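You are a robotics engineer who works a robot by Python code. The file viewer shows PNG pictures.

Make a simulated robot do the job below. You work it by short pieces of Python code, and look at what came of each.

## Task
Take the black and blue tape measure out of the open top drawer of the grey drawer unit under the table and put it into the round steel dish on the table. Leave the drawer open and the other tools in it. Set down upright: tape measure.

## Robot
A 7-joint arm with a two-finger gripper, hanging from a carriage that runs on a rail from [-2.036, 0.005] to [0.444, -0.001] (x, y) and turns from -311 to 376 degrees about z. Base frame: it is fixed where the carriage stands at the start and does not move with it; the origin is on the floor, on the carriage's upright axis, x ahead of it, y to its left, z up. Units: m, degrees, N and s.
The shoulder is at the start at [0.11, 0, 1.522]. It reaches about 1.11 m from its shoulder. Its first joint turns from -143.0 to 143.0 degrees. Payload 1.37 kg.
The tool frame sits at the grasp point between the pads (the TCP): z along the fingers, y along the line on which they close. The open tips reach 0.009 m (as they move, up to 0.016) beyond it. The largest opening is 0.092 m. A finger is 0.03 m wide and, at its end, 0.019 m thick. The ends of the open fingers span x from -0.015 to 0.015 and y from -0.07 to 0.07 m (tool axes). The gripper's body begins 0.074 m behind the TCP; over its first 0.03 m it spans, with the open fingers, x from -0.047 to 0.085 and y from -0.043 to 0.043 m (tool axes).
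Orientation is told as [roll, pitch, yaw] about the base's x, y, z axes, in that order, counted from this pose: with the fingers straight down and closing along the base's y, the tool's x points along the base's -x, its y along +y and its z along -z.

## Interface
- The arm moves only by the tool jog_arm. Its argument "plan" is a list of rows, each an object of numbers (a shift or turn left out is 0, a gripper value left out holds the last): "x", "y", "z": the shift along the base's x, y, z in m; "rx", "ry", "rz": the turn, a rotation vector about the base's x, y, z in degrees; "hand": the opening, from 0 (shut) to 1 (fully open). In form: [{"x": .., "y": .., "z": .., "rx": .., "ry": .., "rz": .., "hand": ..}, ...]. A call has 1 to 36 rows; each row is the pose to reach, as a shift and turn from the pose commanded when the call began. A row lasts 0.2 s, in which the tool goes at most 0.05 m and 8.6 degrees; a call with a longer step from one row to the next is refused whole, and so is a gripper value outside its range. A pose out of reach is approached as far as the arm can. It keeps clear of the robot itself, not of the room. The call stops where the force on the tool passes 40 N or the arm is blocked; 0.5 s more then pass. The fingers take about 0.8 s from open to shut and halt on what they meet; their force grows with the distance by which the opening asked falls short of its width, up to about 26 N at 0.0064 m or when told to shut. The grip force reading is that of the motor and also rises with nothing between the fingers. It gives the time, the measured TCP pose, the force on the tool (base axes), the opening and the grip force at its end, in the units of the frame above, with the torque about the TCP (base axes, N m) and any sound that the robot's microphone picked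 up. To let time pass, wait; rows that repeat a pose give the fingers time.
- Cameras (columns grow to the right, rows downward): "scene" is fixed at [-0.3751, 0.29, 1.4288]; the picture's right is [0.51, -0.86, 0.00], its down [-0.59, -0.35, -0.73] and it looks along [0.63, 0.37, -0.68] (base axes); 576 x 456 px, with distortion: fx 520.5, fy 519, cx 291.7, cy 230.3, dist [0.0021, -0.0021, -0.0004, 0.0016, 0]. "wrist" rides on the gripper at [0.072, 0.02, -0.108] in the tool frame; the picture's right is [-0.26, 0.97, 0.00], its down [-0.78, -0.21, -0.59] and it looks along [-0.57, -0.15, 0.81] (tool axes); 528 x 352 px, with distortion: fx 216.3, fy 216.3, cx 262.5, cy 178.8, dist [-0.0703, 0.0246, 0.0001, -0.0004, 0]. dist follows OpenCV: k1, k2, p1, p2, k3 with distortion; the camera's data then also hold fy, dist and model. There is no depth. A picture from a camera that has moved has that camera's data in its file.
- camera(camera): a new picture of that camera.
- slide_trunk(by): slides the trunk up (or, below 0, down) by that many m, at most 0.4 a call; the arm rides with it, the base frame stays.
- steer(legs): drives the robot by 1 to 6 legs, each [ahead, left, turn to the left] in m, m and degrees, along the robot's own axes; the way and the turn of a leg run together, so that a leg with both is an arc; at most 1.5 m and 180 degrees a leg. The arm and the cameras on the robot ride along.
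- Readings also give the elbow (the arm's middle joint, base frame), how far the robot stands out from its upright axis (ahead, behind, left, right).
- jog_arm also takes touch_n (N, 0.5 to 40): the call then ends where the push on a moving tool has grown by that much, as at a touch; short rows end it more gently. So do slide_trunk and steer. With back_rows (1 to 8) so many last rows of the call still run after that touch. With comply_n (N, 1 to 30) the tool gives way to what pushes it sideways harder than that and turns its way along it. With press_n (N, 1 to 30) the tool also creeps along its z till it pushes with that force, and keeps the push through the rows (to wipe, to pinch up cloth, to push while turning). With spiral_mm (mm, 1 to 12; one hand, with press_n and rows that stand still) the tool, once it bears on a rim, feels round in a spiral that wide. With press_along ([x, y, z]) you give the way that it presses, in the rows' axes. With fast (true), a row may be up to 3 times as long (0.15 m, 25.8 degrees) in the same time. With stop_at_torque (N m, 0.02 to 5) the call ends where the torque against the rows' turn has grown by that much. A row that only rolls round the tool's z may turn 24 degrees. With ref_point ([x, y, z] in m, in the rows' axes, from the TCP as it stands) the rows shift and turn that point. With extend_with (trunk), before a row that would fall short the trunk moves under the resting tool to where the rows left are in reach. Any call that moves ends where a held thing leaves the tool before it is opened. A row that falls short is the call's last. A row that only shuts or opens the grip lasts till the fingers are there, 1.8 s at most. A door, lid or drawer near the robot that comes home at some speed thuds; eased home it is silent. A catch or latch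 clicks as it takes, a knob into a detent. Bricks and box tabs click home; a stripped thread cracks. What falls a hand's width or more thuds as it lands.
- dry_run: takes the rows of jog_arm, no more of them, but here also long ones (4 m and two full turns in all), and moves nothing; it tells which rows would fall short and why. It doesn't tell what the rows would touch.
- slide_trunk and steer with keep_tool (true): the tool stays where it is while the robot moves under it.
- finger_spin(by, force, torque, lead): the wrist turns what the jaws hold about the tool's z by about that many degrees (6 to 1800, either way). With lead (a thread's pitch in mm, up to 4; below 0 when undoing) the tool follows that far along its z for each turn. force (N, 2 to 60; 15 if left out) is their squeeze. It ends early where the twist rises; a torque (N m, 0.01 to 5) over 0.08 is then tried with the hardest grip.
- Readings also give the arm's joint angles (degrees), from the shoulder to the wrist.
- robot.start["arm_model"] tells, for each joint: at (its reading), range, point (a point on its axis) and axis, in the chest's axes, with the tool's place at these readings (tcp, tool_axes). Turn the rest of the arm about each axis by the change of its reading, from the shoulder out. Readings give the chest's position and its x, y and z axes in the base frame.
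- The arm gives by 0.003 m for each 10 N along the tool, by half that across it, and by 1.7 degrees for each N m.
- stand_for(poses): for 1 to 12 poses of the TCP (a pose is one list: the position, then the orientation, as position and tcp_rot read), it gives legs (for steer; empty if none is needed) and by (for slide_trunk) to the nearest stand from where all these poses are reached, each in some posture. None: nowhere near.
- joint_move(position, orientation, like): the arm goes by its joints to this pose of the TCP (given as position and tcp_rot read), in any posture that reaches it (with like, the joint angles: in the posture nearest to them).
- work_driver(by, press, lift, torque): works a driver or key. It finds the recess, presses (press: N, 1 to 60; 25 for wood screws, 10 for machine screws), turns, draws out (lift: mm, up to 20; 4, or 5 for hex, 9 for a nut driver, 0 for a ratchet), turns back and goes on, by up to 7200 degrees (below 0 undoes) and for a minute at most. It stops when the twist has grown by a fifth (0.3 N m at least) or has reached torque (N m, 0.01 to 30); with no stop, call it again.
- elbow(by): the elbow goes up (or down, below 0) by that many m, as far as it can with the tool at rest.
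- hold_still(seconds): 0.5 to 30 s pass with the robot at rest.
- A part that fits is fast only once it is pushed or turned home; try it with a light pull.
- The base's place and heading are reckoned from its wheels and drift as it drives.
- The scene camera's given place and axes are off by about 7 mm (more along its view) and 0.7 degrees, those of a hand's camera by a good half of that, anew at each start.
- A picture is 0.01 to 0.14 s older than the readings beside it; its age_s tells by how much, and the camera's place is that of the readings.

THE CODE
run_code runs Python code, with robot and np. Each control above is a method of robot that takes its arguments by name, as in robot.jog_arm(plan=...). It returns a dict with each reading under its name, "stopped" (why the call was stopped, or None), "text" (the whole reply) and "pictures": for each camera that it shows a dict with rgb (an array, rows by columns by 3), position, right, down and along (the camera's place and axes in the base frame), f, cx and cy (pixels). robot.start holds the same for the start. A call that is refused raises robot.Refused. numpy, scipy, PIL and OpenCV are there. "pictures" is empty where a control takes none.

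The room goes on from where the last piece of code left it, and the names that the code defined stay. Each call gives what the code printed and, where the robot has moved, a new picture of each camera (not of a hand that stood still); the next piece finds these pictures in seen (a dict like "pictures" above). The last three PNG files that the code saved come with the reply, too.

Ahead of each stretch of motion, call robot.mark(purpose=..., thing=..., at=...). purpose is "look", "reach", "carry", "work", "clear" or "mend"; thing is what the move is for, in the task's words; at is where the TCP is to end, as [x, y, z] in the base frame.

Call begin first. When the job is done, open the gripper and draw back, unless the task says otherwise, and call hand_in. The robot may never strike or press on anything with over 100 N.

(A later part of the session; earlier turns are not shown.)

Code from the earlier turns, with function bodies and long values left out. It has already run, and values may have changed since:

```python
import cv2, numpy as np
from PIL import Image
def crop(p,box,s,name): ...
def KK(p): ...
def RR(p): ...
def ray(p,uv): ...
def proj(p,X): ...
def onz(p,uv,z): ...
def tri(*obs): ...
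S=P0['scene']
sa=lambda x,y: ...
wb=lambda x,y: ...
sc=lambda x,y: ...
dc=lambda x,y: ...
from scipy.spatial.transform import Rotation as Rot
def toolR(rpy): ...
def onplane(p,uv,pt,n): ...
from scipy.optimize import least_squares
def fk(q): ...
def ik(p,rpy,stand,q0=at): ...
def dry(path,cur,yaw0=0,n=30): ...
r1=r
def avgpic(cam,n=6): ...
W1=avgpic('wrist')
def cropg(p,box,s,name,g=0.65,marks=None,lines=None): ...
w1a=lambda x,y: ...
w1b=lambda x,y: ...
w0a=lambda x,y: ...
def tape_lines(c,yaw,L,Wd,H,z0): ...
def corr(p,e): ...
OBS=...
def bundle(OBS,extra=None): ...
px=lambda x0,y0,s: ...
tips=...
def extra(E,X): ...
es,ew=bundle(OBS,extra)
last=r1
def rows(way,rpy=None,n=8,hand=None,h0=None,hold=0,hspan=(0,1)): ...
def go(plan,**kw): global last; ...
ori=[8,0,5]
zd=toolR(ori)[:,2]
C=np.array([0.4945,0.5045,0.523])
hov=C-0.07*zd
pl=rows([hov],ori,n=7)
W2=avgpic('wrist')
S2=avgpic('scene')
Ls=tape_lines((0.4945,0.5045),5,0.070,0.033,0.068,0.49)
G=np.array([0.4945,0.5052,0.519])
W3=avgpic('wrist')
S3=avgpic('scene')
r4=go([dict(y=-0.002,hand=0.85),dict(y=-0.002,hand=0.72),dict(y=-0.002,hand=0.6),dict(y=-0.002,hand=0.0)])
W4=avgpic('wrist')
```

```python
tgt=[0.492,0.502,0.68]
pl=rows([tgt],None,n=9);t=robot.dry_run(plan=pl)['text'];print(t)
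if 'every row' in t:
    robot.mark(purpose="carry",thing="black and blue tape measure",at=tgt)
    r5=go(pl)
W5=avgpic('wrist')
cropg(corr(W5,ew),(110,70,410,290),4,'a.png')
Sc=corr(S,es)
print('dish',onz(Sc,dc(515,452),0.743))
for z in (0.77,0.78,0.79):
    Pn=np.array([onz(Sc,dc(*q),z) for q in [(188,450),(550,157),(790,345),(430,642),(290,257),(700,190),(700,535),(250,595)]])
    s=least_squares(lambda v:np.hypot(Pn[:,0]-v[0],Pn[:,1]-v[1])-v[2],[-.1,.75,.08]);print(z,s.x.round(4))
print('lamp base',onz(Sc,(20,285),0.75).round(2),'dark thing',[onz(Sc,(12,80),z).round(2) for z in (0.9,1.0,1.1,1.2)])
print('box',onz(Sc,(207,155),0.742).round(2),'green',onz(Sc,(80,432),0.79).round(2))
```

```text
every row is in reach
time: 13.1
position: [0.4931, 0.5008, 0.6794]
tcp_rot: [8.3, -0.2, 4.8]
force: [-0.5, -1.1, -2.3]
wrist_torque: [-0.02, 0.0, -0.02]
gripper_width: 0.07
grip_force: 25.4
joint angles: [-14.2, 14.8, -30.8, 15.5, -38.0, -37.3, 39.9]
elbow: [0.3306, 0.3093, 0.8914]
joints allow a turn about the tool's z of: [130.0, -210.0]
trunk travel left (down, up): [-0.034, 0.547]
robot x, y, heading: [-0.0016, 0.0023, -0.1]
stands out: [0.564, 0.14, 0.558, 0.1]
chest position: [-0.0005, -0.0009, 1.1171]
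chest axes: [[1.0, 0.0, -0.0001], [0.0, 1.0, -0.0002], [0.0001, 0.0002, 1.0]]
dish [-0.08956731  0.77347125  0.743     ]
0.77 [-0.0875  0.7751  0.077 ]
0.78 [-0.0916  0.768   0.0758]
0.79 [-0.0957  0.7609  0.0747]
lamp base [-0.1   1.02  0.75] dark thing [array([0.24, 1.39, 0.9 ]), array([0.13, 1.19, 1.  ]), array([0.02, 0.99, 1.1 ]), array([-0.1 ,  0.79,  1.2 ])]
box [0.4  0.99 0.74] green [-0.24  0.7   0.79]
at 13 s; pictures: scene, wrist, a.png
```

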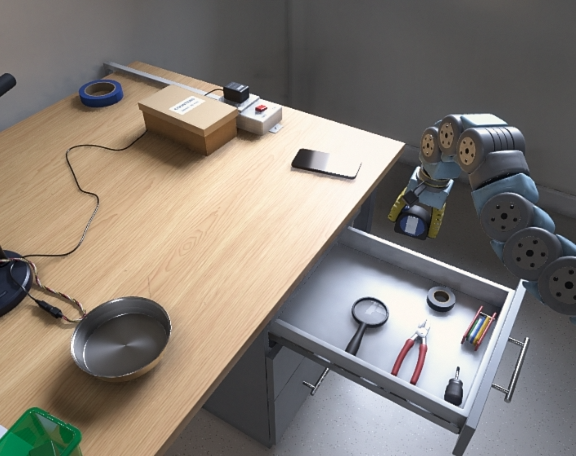

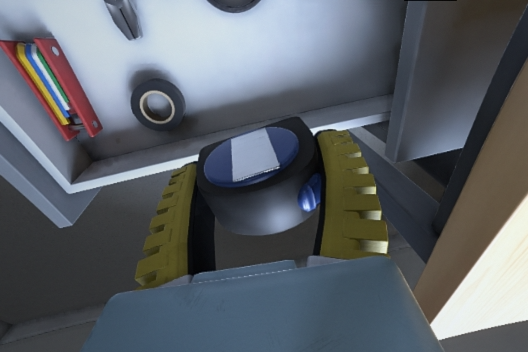

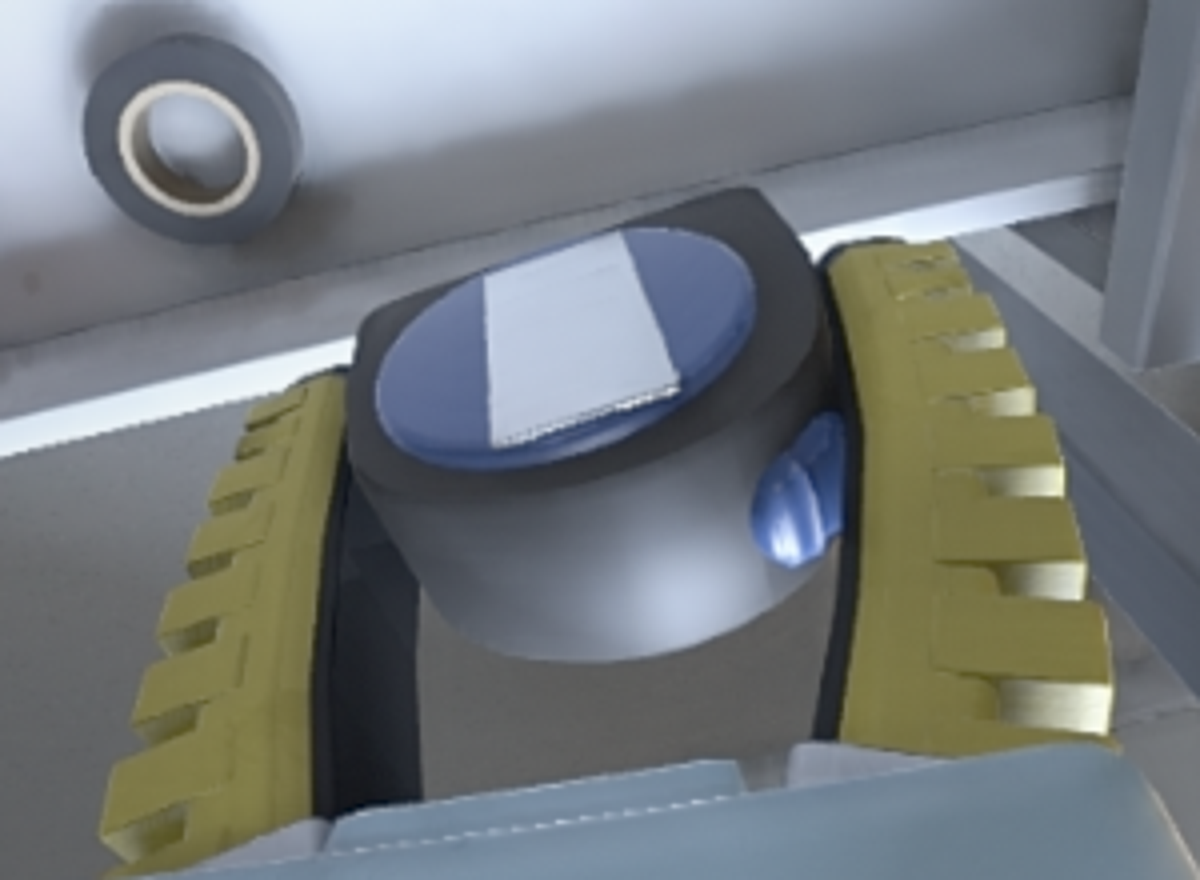

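```python
robot.mark(purpose="carry",thing="black and blue tape measure",at=[0.493,0.501,0.865])
last=r6=robot.slide_trunk(by=0.185);print(last['text'])
S6=avgpic('scene')
circ=lambda c,r:[np.array(c)+r*np.array([np.cos(a),np.sin(a),0]) for a in np.linspace(0,2*np.pi,30)]
Lz=[circ((-0.07+0.12*h,0.70-0.08*h,0.865+h),0.07) for h in (0,0.1,0.2,0.3)]+[circ((-0.09+0.12*h,0.773-0.08*h,0.83+h),0.07) for h in (0.2,0.3)]
cropg(corr(S6,es),(0,0,300,456),3,'a.png',lines=Lz,g=0.8)
```

```text
time: 15.8
position: [0.4943, 0.5015, 0.8637]
tcp_rot: [8.3, -0.3, 4.9]
force: [0.6, -0.8, -3.9]
wrist_torque: [0.01, 0.03, 0.01]
gripper_width: 0.07
grip_force: 25.1
joint angles: [-14.8, 14.8, -30.4, 15.6, -37.5, -37.3, 39.7]
elbow: [0.3349, 0.3113, 1.0739]
trunk travel left (down, up): [-0.219, 0.362]
robot x, y, heading: [-0.0016, 0.0023, -0.1]
stands out: [0.564, 0.14, 0.558, 0.1]
chest position: [-0.0008, 0.0002, 1.3034]
chest axes: [[1.0, 0.0, -0.0002], [0.0, 1.0, -0.0002], [0.0002, 0.0002, 1.0]]
at 16 s; pictures: scene, wrist, a.png
```

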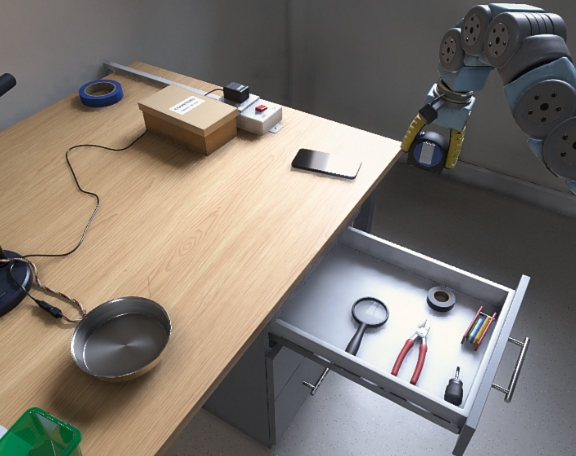

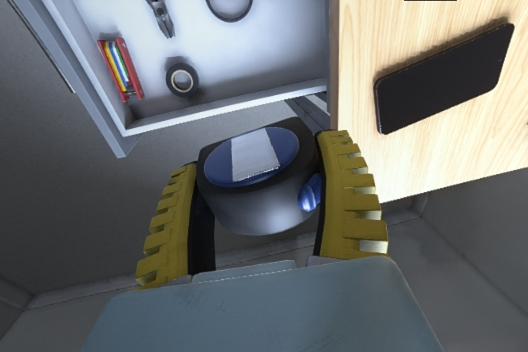

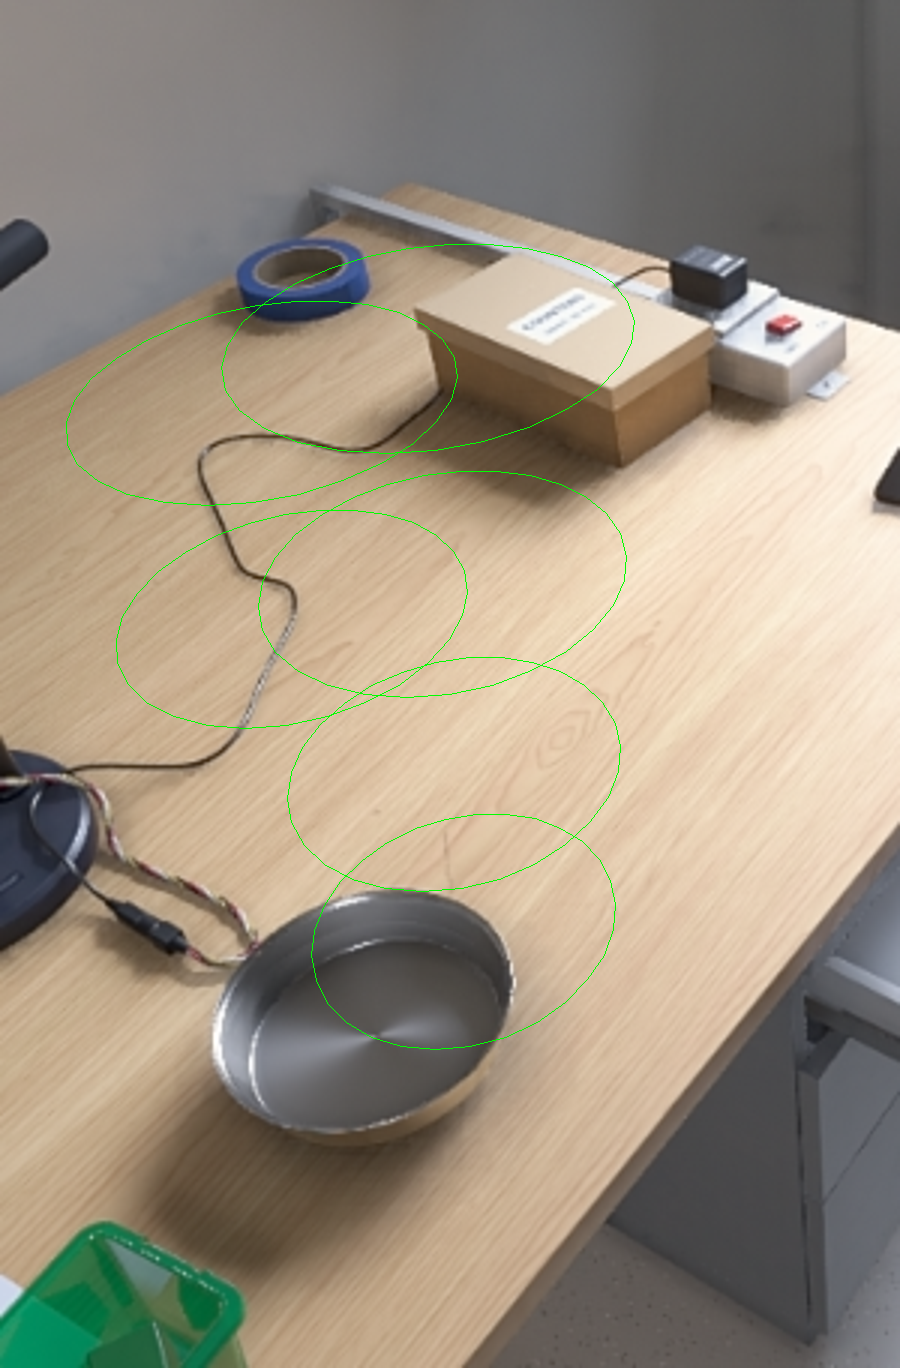

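```python
D=np.array([-0.0896,0.7735,0.743])
p=Rot.from_euler('z',-51,degrees=True).apply(D)
t=robot.dry_run(plan=rows([[p[0],p[1],0.83],[p[0],p[1],0.755],[p[0],p[1],0.88]],None,n=20))['text'];print(t)
if 'every row' in t:
    robot.mark(purpose="carry",thing="black and blue tape measure",at=[-0.079,0.70,0.864])
    last=r7=robot.steer(legs=[[0,0,51]]);print(last['text'])
```

```text
every row is in reach
time: 19.0
position: [0.0834, 0.6975, 0.8649]
tcp_rot: [8.0, -0.2, 42.7]
force: [-1.0, -0.7, 0.0]
wrist_torque: [0.02, 0.0, 0.02]
gripper_width: 0.0002
grip_force: 17.1
joint angles: [-14.9, 14.8, -30.4, 15.7, -37.8, -37.5, 39.7]
elbow: [0.0714, 0.4497, 1.0777]
trunk travel left (down, up): [-0.22, 0.361]
robot x, y, heading: [0.0031, -0.0016, 37.9]
stands out: [0.563, 0.14, 0.539, 0.1]
chest position: [-0.0006, 0.0004, 1.3034]
chest axes: [[0.79, 0.6131, 0.0], [-0.6131, 0.79, 0.0], [0.0, 0.0, 1.0]]
heard: thud
stopped in leg 1: the held thing left the tool; the commanded pose is now the measured one
at 19 s; pictures: scene, wrist
```

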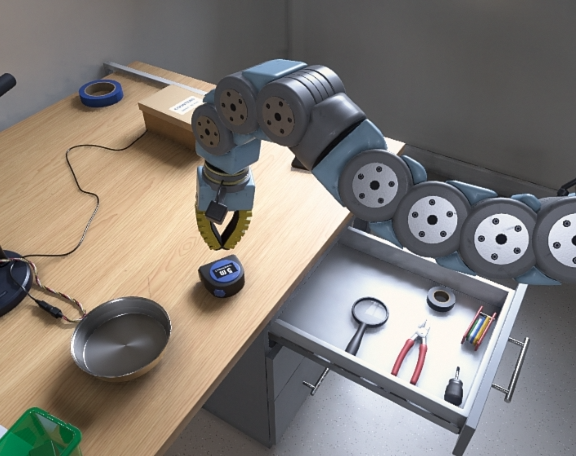

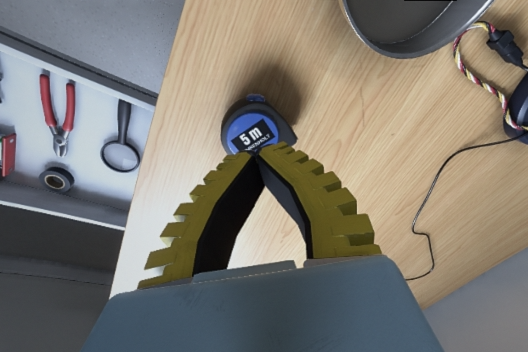

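```python
W7=avgpic('wrist');S7=avgpic('scene')
cropg(W7,(205,80,315,170),10,'a.png')
cropg(S7,(185,240,260,310),14,'b.png')
cropg(W7,(0,0,528,352),2,'c.png',g=0.8)
print({a:b for a,b in W7.items() if a!='rgb'})
```

```text
{'position': array([0.0255, 0.652 , 0.976 ]), 'right': array([-0.4568,  0.8787,  0.1384]), 'down': array([0.7691, 0.3121, 0.5578]), 'along': array([ 0.4469,  0.3613, -0.8184]), 'f': 216.3, 'cx': 262.5, 'cy': 178.8, 'fy': 216.3, 'dist': array([-0.0703,  0.0246,  0.0001, -0.0004,  0.    ]), 'model': 'radial', 'age_s': 0.052}
at 19 s; pictures: a.png, b.png, c.png
```

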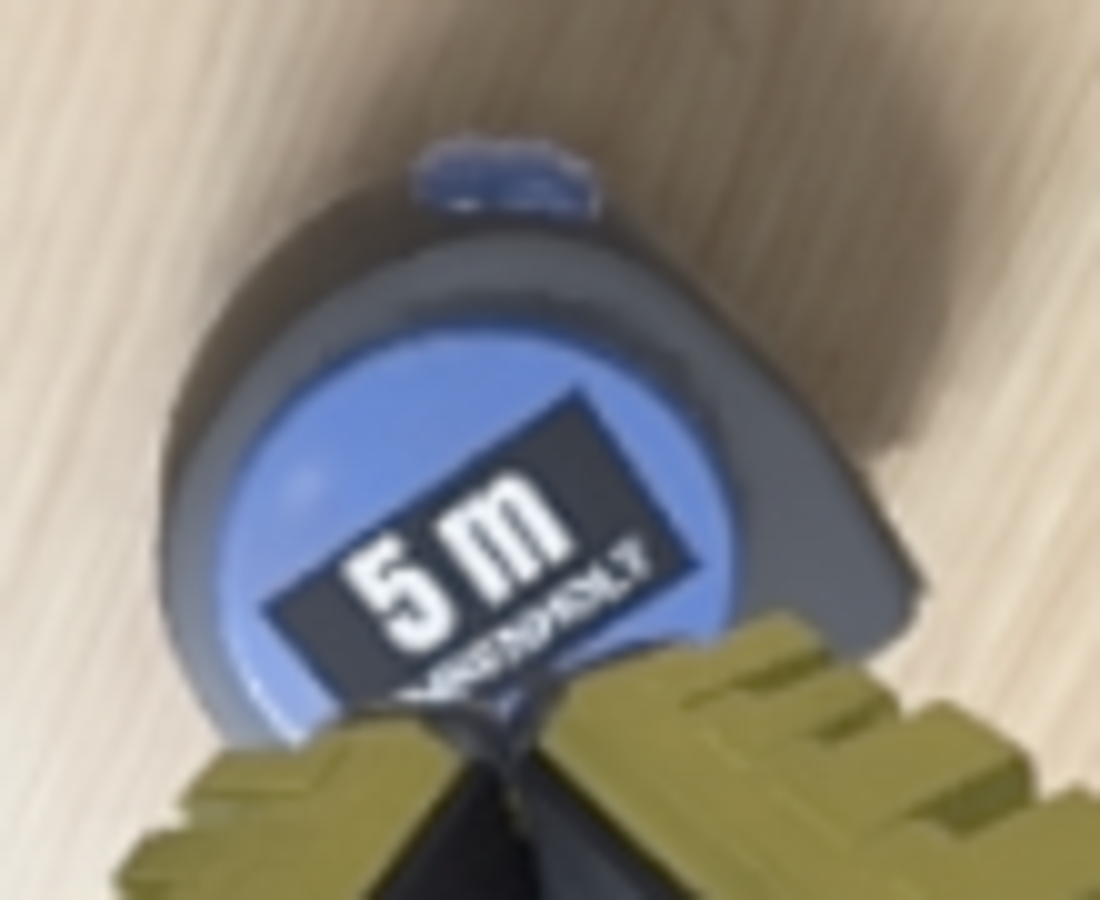

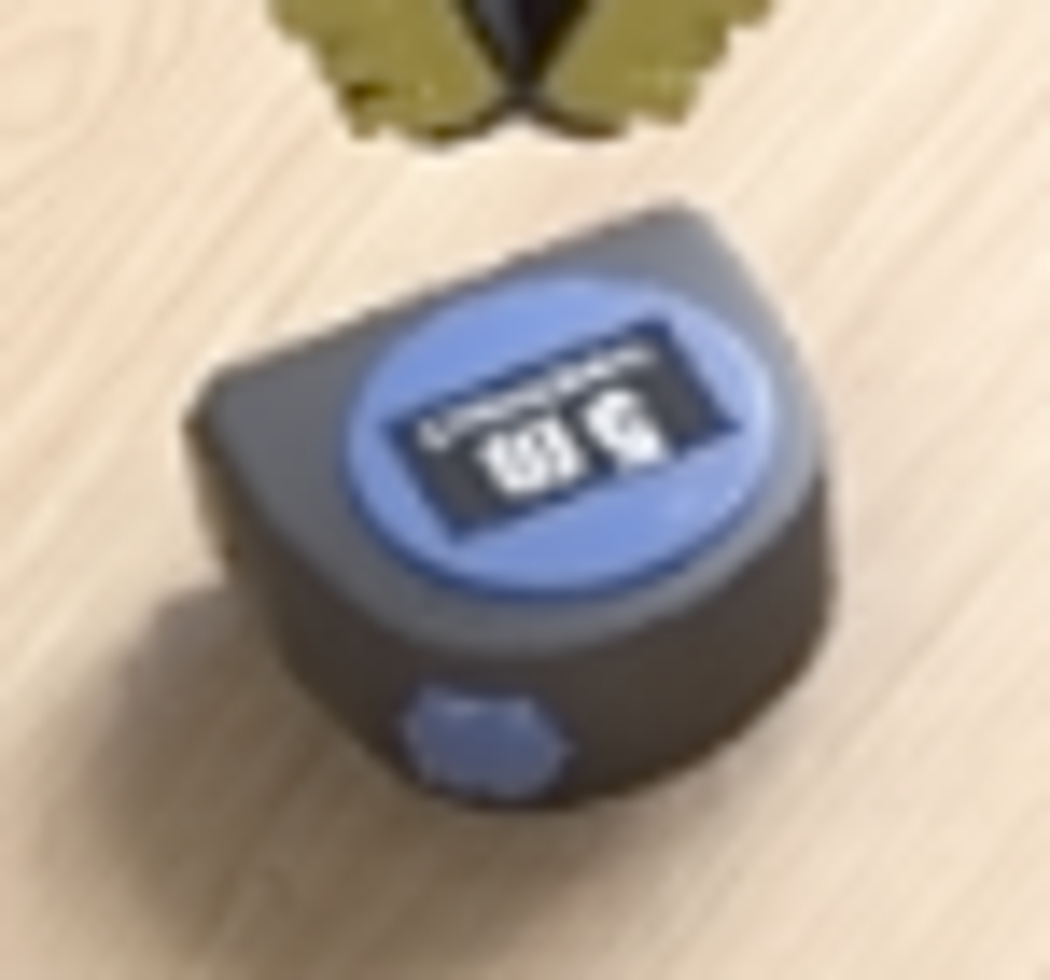

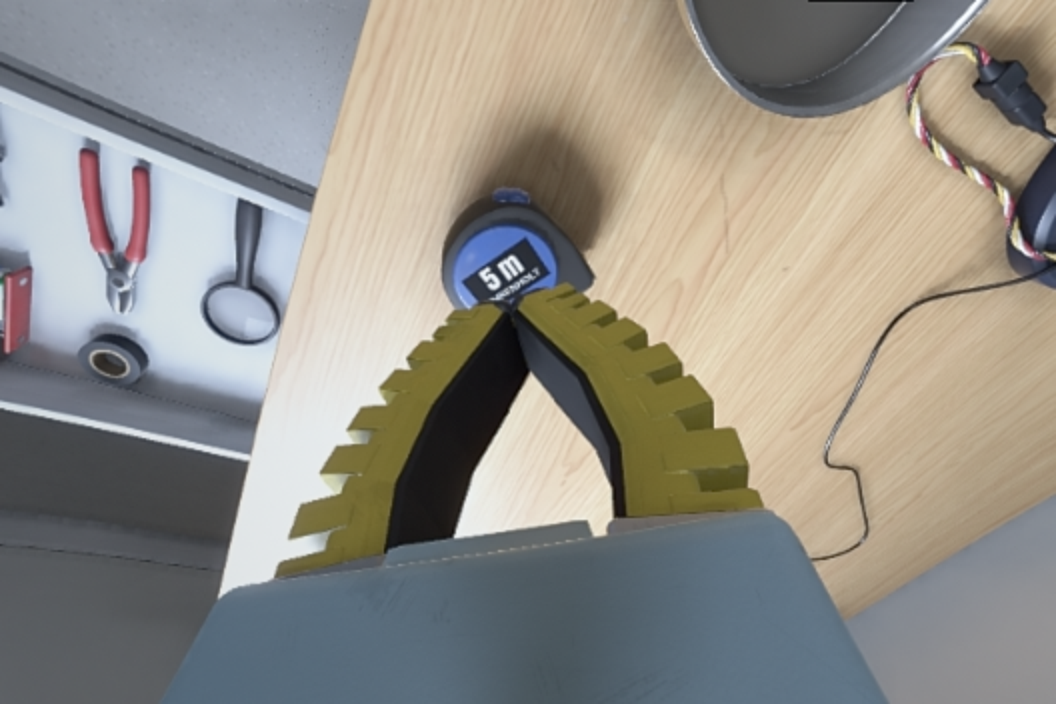

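```python
w7=px(205,80,10);s7=px(185,240,14);w7c=px(0,0,2);w2=px(130,30,4);w3=px(110,70,4)
OBS2=dict(OBS)
OBS2['button']=OBS['button']+[('w',W2,w2(648,418))]
OBS2['clipL']=[('w',W1,w1a(487,356)),('w',W2,w2(454,374)),('w',W3,w3(472,453))]
OBS2['clipR']=[('w',W1,w1a(726,250)),('w',W2,w2(569,334)),('w',W3,w3(656,392))]
OBS2['roll']=OBS['roll']+[('w',W2,(139.5,129.5)),('w',W3,(80,177))]
OBS2['lab_tl']=[('w',W7,w7(262,608)),('s',S7,s7(741,430))]
OBS2['lab_tr']=[('w',W7,w7(579,385)),('s',S7,s7(452,543))]
OBS2['lab_br']=[('w',W7,w7(703,567)),('s',S7,s7(381,424))]
OBS2['nose']=[('w',W7,w7(918,600)),('s',S7,s7(195,400))]
T7=np.array(r7['position']);Rt7=toolR(r7['tcp_rot'])
def extra2(E,X):
    res=[]
    for i in (0,2,4):
        res.append(np.mean([proj(corr(p,E[k]),t+R@np.array([0.015,sg*0.055,-0.001]))[0]-uv for k,p,t,R,sg,uv in tips[i:i+2]],0)/(1.5 if i<4 else 3))
    res.append([(X['ic'][2]-X['oc'][2])/.001,(X['ic'][0]-X['fc'][0])/.001,(X['ic'][1]-X['fc'][1])/.001])
    tl=Rt7.T@(X['tip']-T7);res.append([(tl[0]-0.015)/.002,tl[1]/.001])
    return np.concatenate(res)
OBS2['tip']=[('w',W7,w7(505,748)),('s',S7,s7(520,98))]
es,ew=bundle(OBS2,extra2)
Sc=corr(S7,es);Wc=corr(W7,ew)
print('tip in tool',Rt7.T@(tri((Wc,w7(505,748)),(Sc,s7(520,98)))[0]-T7))
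for z in (0.778,):
    print('outline S',np.array([onz(Sc,s7(*q),z) for q in [(190,415),(215,372),(675,200),(705,215),(780,335),(825,450),(760,555),(640,630),(500,655),(380,615),(280,520)]]).round(4))
    print('outline W',np.array([onz(Wc,w7(*q),z) for q in [(920,590),(800,410),(650,265),(500,222),(330,285),(205,430),(163,570),(230,740)]]).round(4))
print('rim W',np.array([onz(Wc,w7c(*q),0.775) for q in [(688,10),(725,85),(800,116),(890,92),(980,8)]]).round(4))
print('finger',np.array([Rt7.T@(onplane(Wc,w7c(*q),T7+Rt7[:,0]*0.015,Rt7[:,0])-T7) for q in [(520,305),(590,372),(621,440),(625,515),(503,309),(432,402),(396,482),(385,550)]]).round(4))
T4=np.array(r4['position']);Rt4=toolR(r4['tcp_rot'])
print('finger held',np.array([Rt4.T@(onplane(corr(W4,ew),w3(*q),T4+Rt4[:,0]*0.015,Rt4[:,0])-T4) for q in [(833,265),(866,430),(862,580),(838,735),(345,385),(318,540),(309,680),(310,815)]]).round(4))
```

```text
cost 36.27598574522152 scene [-0.0066 -0.0039 -0.0035] [-0.76  0.04 -0.02] wrist [0.0001 0.0003 0.0017] [-0.28 -0.14 -0.37]
button [0.492  0.5234 0.5557]
roll [0.4756 0.3982 0.5064]
ic [0.5308 0.2676 0.543 ]
oc [0.5436 0.2573 0.5429]
fc [0.5305 0.2675 0.4839]
clip [0.4753 0.5008 0.5514]
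fo [0.5727 0.2374 0.5699]
fi [0.5732 0.2541 0.5701]
red1 [0.4884 0.3086 0.5118]
red2 [0.4852 0.2779 0.5118]
tc [0.6827 0.6029 0.7431]
ph1 [0.4903 0.6469 0.7491]
clipL [0.4772 0.4906 0.5484]
clipR [0.4745 0.5116 0.5492]
lab_tl [0.1045 0.6898 0.7773]
lab_tr [0.0714 0.7081 0.7782]
lab_br [0.0826 0.7275 0.7786]
nose [0.0779 0.7523 0.7736]
tip [0.0743 0.691  0.86  ]
tip in tool [0.01055071 0.00060114 0.00590433]
outline S [[0.0723 0.749  0.778 ]
 [0.0797 0.7509 0.778 ]
 [0.1335 0.7191 0.778 ]
 [0.1332 0.7143 0.778 ]
 [0.1205 0.694  0.778 ]
 [0.1071 0.6781 0.778 ]
 [0.0888 0.675  0.778 ]
 [0.0715 0.6805 0.778 ]
 [0.0598 0.6926 0.778 ]
 [0.0576 0.7088 0.778 ]
 [0.0639 0.7287 0.778 ]]
outline W [[0.0758 0.7496 0.778 ]
 [0.0648 0.7287 0.778 ]
 [0.0588 0.7089 0.778 ]
 [0.0612 0.6947 0.778 ]
 [0.0727 0.6832 0.778 ]
 [0.0897 0.6782 0.778 ]
 [0.1041 0.6797 0.778 ]
 [0.1185 0.6924 0.778 ]]
rim W [[-0.0364  0.7256  0.775 ]
 [-0.0241  0.757   0.775 ]
 [-0.0324  0.7984  0.775 ]
 [-0.0612  0.832   0.775 ]
 [-0.0994  0.8417  0.775 ]]
finger [[ 0.015   0.0048 -0.0013]
 [ 0.015   0.02   -0.0373]
 [ 0.015   0.0228 -0.0572]
 [ 0.015   0.0208 -0.0715]
 [ 0.015  -0.0002 -0.0012]
 [ 0.015  -0.0156 -0.0358]
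 [ 0.015  -0.0191 -0.0571]
 [ 0.015  -0.0176 -0.0709]]
finger held [[ 0.015   0.0355  0.0008]
 [ 0.015   0.0309 -0.0362]
 [ 0.015   0.0258 -0.0561]
 [ 0.015   0.0207 -0.0703]
 [ 0.015  -0.037   0.0012]
 [ 0.015  -0.0309 -0.0344]
 [ 0.015  -0.0258 -0.0554]
 [ 0.015  -0.0214 -0.0698]]
at 19 s; pictures: none, as the robot has not moved
```

```python
az=np.radians(60);ev=np.array([np.cos(az),np.sin(az),0]);eu=np.array([-np.sin(az),np.cos(az),0]);ez=np.array([0,0,1.])
def rect(p,c,a,b,name,half=0.05,N=1000,g=0.65):
    s=np.linspace(-half,half,N);U,V=np.meshgrid(s,s)
    X=np.array(c)+U.reshape(-1,1)*a+V.reshape(-1,1)*b
    uv=proj(p,X).reshape(N,N,2).astype(np.float32)
    im=cv2.remap((255*(np.asarray(p['rgb'],float)/255)**g).astype(np.uint8),uv[...,0],uv[...,1],cv2.INTER_CUBIC)
    ov=im.copy()
    for t in np.arange(-half,half+1e-6,0.01):
        k=int(round((t+half)/(2*half)*(N-1)));col=(255,0,0) if abs(t)<1e-6 else (0,255,0)
        cv2.line(ov,(k,0),(k,N),col,1);cv2.line(ov,(0,k),(N,k),col,1)
    Image.fromarray(cv2.addWeighted(im,.55,ov,.45,0)).save(name)
c0=np.array([0.0936,0.7087,0.772])
rect(Sc,c0,eu,ev,'a.png');rect(Wc,c0,eu,ev,'b.png')
a5=np.radians(5);ey5=np.array([-np.sin(a5),np.cos(a5),0])
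rect(corr(W3,ew),[0.482,0.5015,0.521],ey5,-ez,'c.png',g=0.5)
```

```text
at 19 s; pictures: a.png, b.png, c.png
```

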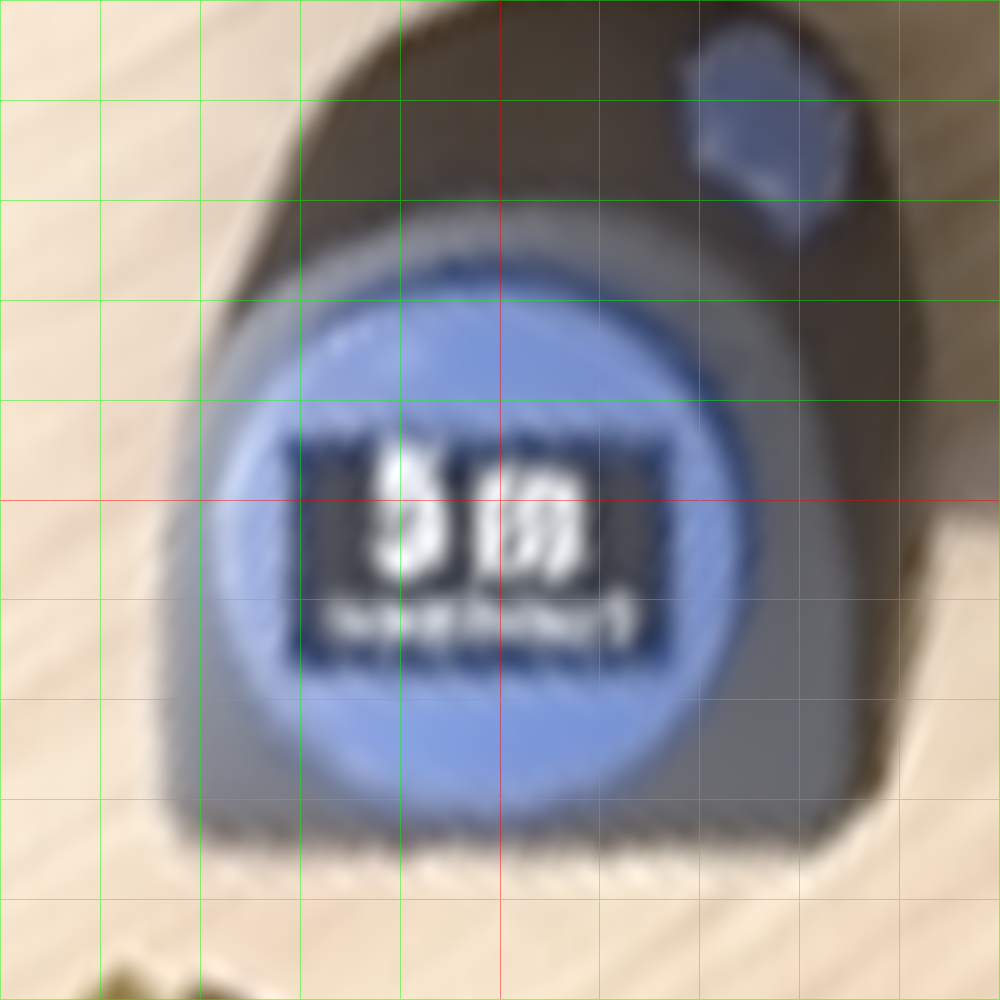

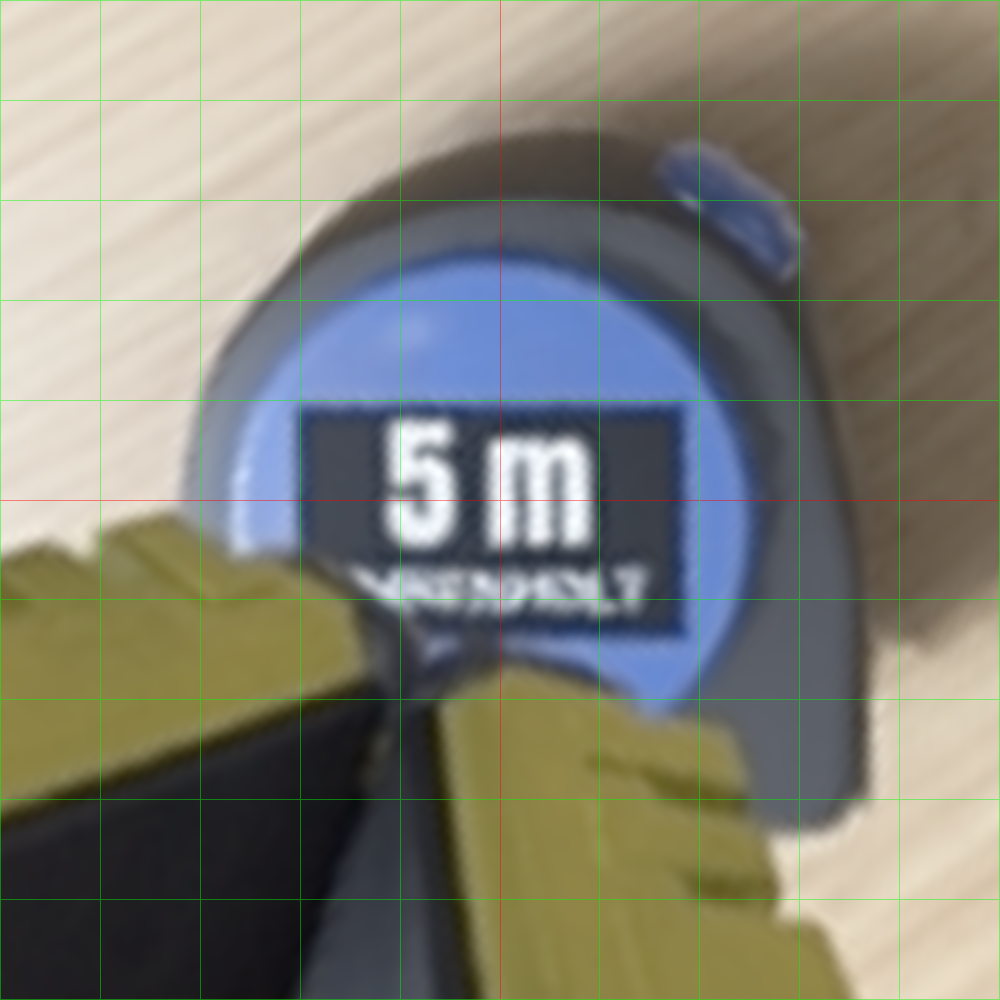

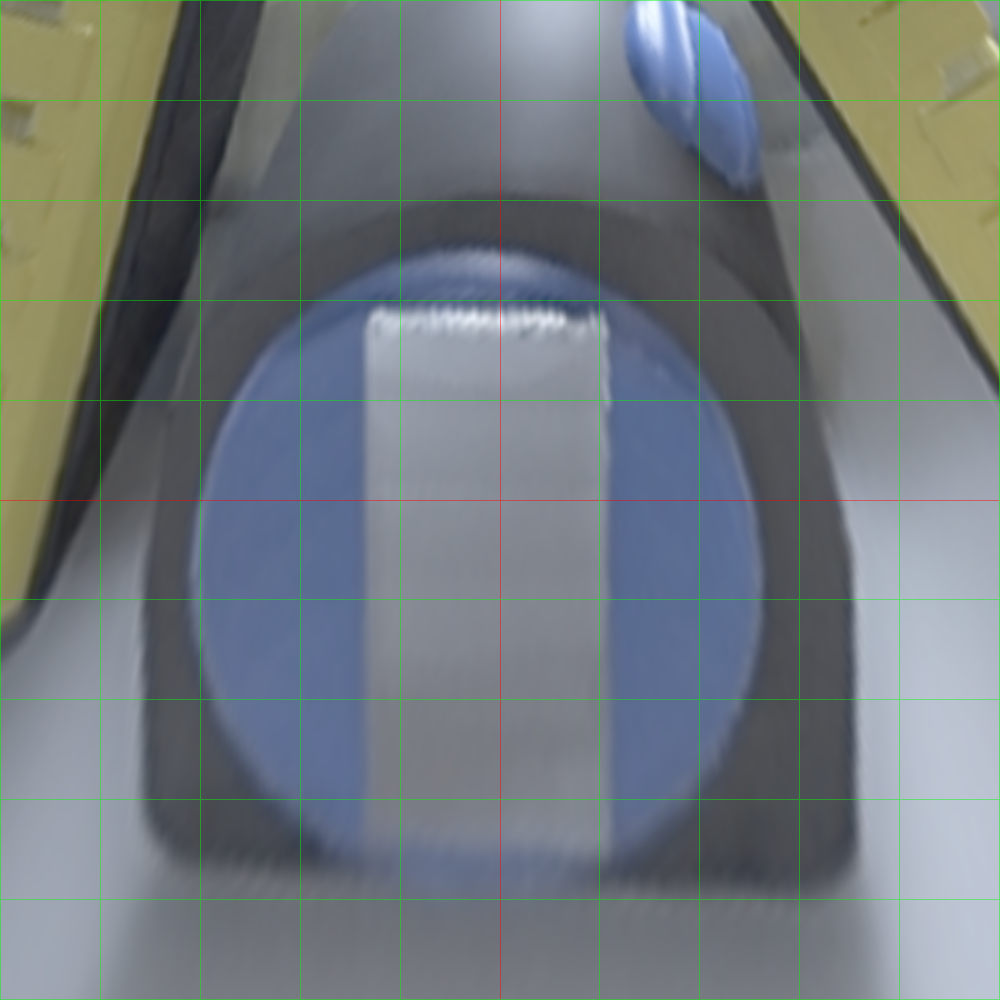

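```python
from scipy.spatial.transform import Slerp
last=r7
def prow(p,R,hand=None):
    cur=np.array(last['position']);rv=np.degrees(Rot.from_matrix(R@toolR(last['tcp_rot']).T).as_rotvec());d=np.array(p)-cur
    o=dict(x=d[0],y=d[1],z=d[2],rx=rv[0],ry=rv[1],rz=rv[2])
    if hand is not None:o['hand']=hand
    return {k:float(v) for k,v in o.items()}
og=[0,-52,60];zg=toolR(og)[:,2];G2=np.array([0.0963,0.7164,0.764]);pre=G2-0.07*zg
print(pre)
for yaw in (0,-15,-30,-45,-60):
    of=[0,38,yaw];zf=toolR(of)[:,2];Pf=np.array([-0.095,0.77,0.768])
    sl=Slerp([0,1],Rot.from_matrix([toolR(og),toolR(of)]))
    pl=[prow(pre,toolR(og)),prow(G2,toolR(og)),prow(G2+[0,0,.04],toolR(og))]+[prow(G2+[0,0,.04]+s*np.array([-0.05,0.015,0.02]),sl(s).as_matrix()) for s in (.25,.5,.75,1)]+[prow(Pf+[0,0,.06],toolR(of)),prow(Pf,toolR(of)),prow(Pf-0.12*zf,toolR(of))]
    print(yaw,robot.dry_run(plan=pl)['text'])
```

```text
[0.06871962 0.66862939 0.8070963 ]
0 would fall short: row 8, 9, 10 (row 8: the arm can't take that pose from this posture; short by 0.036 m and 0.0 degrees; another posture of the arm reaches the last pose; with extend_with the robot looks for a place from which the rows are in reach)
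-15 every row is in reach
-30 every row is in reach
-45 every row is in reach
-60 every row is in reach
at 19 s; pictures: scene, wrist
```

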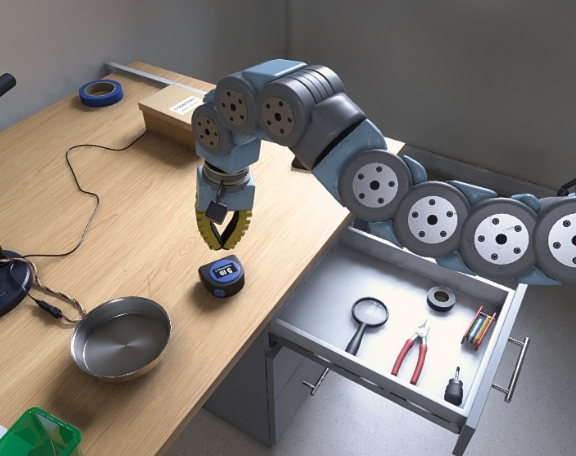

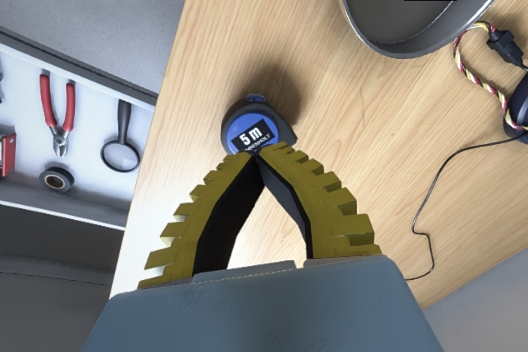

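```python
pl=rows([pre],og,n=12,hand=1.0,h0=0.0,hspan=(0,0.4));t=robot.dry_run(plan=pl)['text'];print(t)
if 'every row' in t:
    robot.mark(purpose="mend",thing="black and blue tape measure",at=pre.round(3).tolist())
    r8=go(pl)
    W8=avgpic('wrist');S8=avgpic('scene')
    cropg(W8,(190,70,340,200),7,'a.png')
    rect(corr(W8,ew),[0.0936,0.7087,0.778],eu,ev,'b.png')
```

```text
every row is in reach
time: 21.9
position: [0.0675, 0.6684, 0.8074]
tcp_rot: [0.3, -52.1, 60.0]
force: [-0.2, -0.3, -0.5]
wrist_torque: [0.02, 0.01, 0.01]
gripper_width: 0.0923
grip_force: 0.1
joint angles: [-47.3, 3.0, -25.4, 24.0, -71.3, -18.0, 24.6]
elbow: [-0.082, 0.2747, 0.9411]
joints allow a turn about the tool's z of: [140.0, -250.0]
trunk travel left (down, up): [-0.22, 0.361]
robot x, y, heading: [0.0031, -0.0016, 37.9]
stands out: [0.503, 0.14, 0.557, 0.109]
chest position: [-0.0, -0.0002, 1.304]
chest axes: [[0.79, 0.6131, 0.0001], [-0.6131, 0.79, 0.0001], [0.0, -0.0001, 1.0]]
at 22 s; pictures: scene, wrist, a.png, b.png
```

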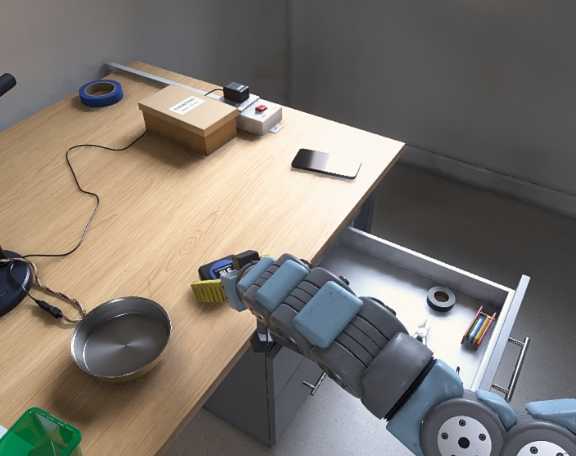

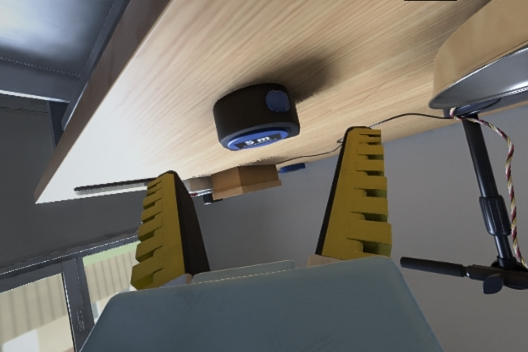

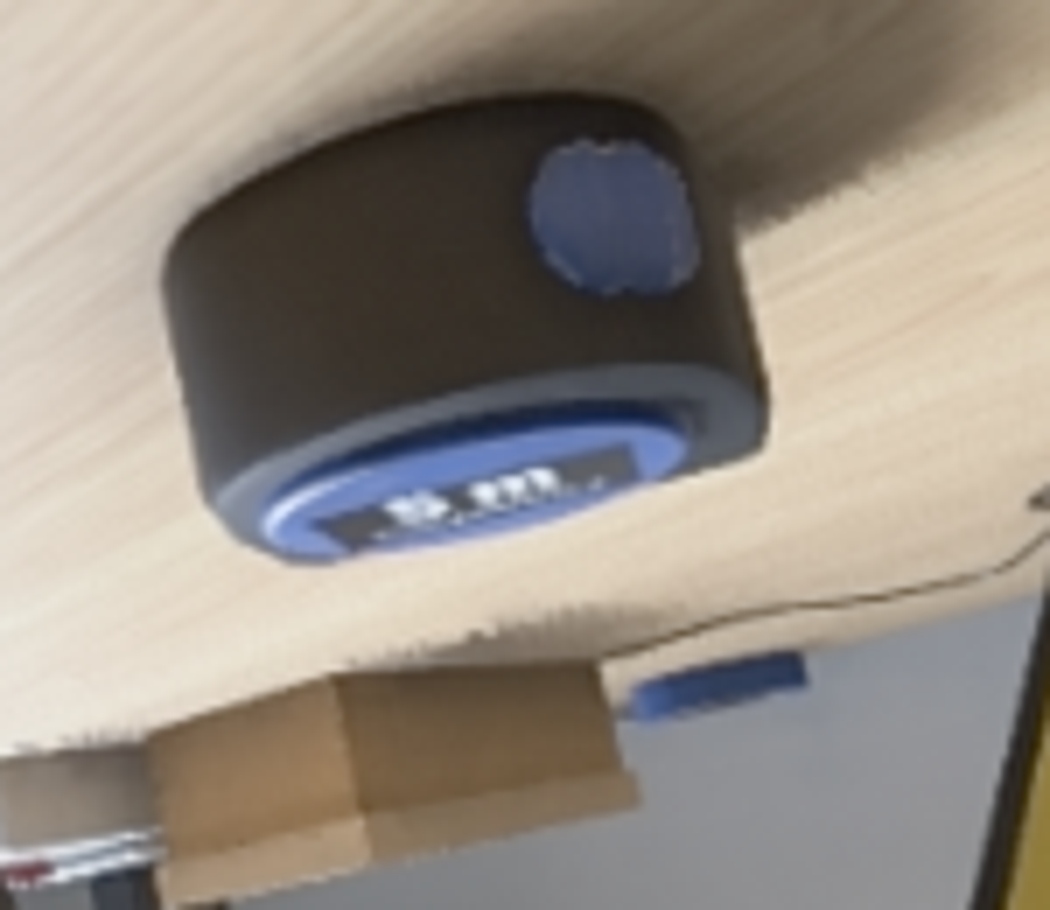

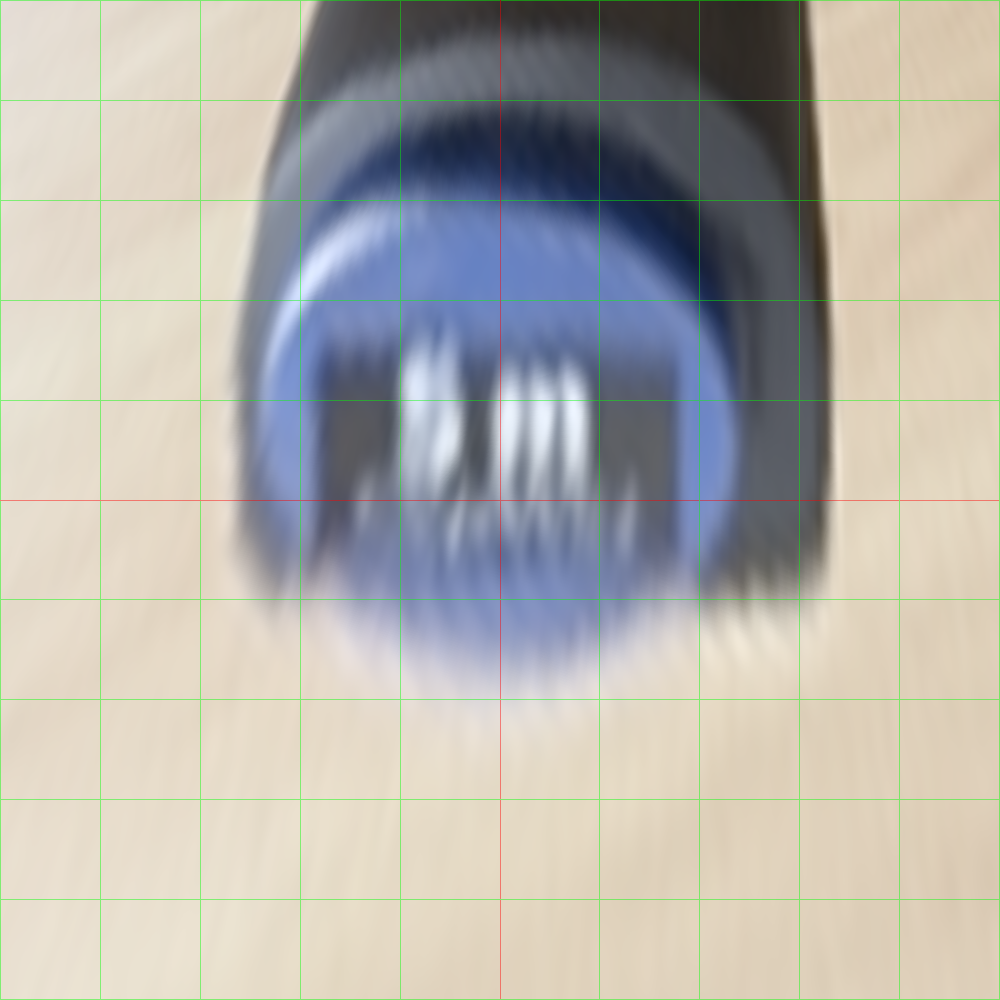

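```python
w8=px(190,70,7);W8c=corr(W8,ew)
print(W8c['position'])
print('button',tri((W8c,w8(613,217)),(Wc,w7(505,172))))
print('label',tri((W8c,w8(312,519)),(Wc,w7(262,608))),tri((W8c,w8(632,442)),(Wc,w7(579,385))))
print('boom',tri((W8c,(402,262)),(Sc,(10,78))))
print('bottom edge',onplane(W8c,w8(440,108),c0-0.031*ev,ev),'top edge',onplane(W8c,w8(470,392),c0-0.031*ev,ev))
# table edge: plane through W7 and the edge, cut with W8 rays
o,d1=ray(Wc,w7c(371,0));_,d2=ray(Wc,w7c(222,580));n=np.cross(d1,d2)
cropg(W8,(20,0,200,220),5,'a.png');cropg(W8,(410,0,528,130),8,'b.png')
for q in [(171,0),(122,75),(36,203)]: print('edge',onplane(W8c,q,o,n))
```

```text
[-0.01221083  0.56814558  0.81733504]
button (array([0.0608, 0.6968, 0.7587]), [0.0008, 0.0008])
label (array([0.1045, 0.6901, 0.7767]), [0.0, 0.0]) (array([0.0719, 0.7081, 0.7775]), [0.0003, 0.0003])
boom (array([0.0779, 1.1053, 1.041 ]), [0.0006, 0.0006])
bottom edge [0.0714792  0.68567573 0.74492541] top edge [0.07432556 0.68403239 0.77353899]
edge [0.04640785 0.61269202 0.74295786]
edge [0.09783575 0.61259698 0.74435975]
edge [0.61313535 0.60902354 0.74319403]
at 22 s; pictures: a.png, b.png
```

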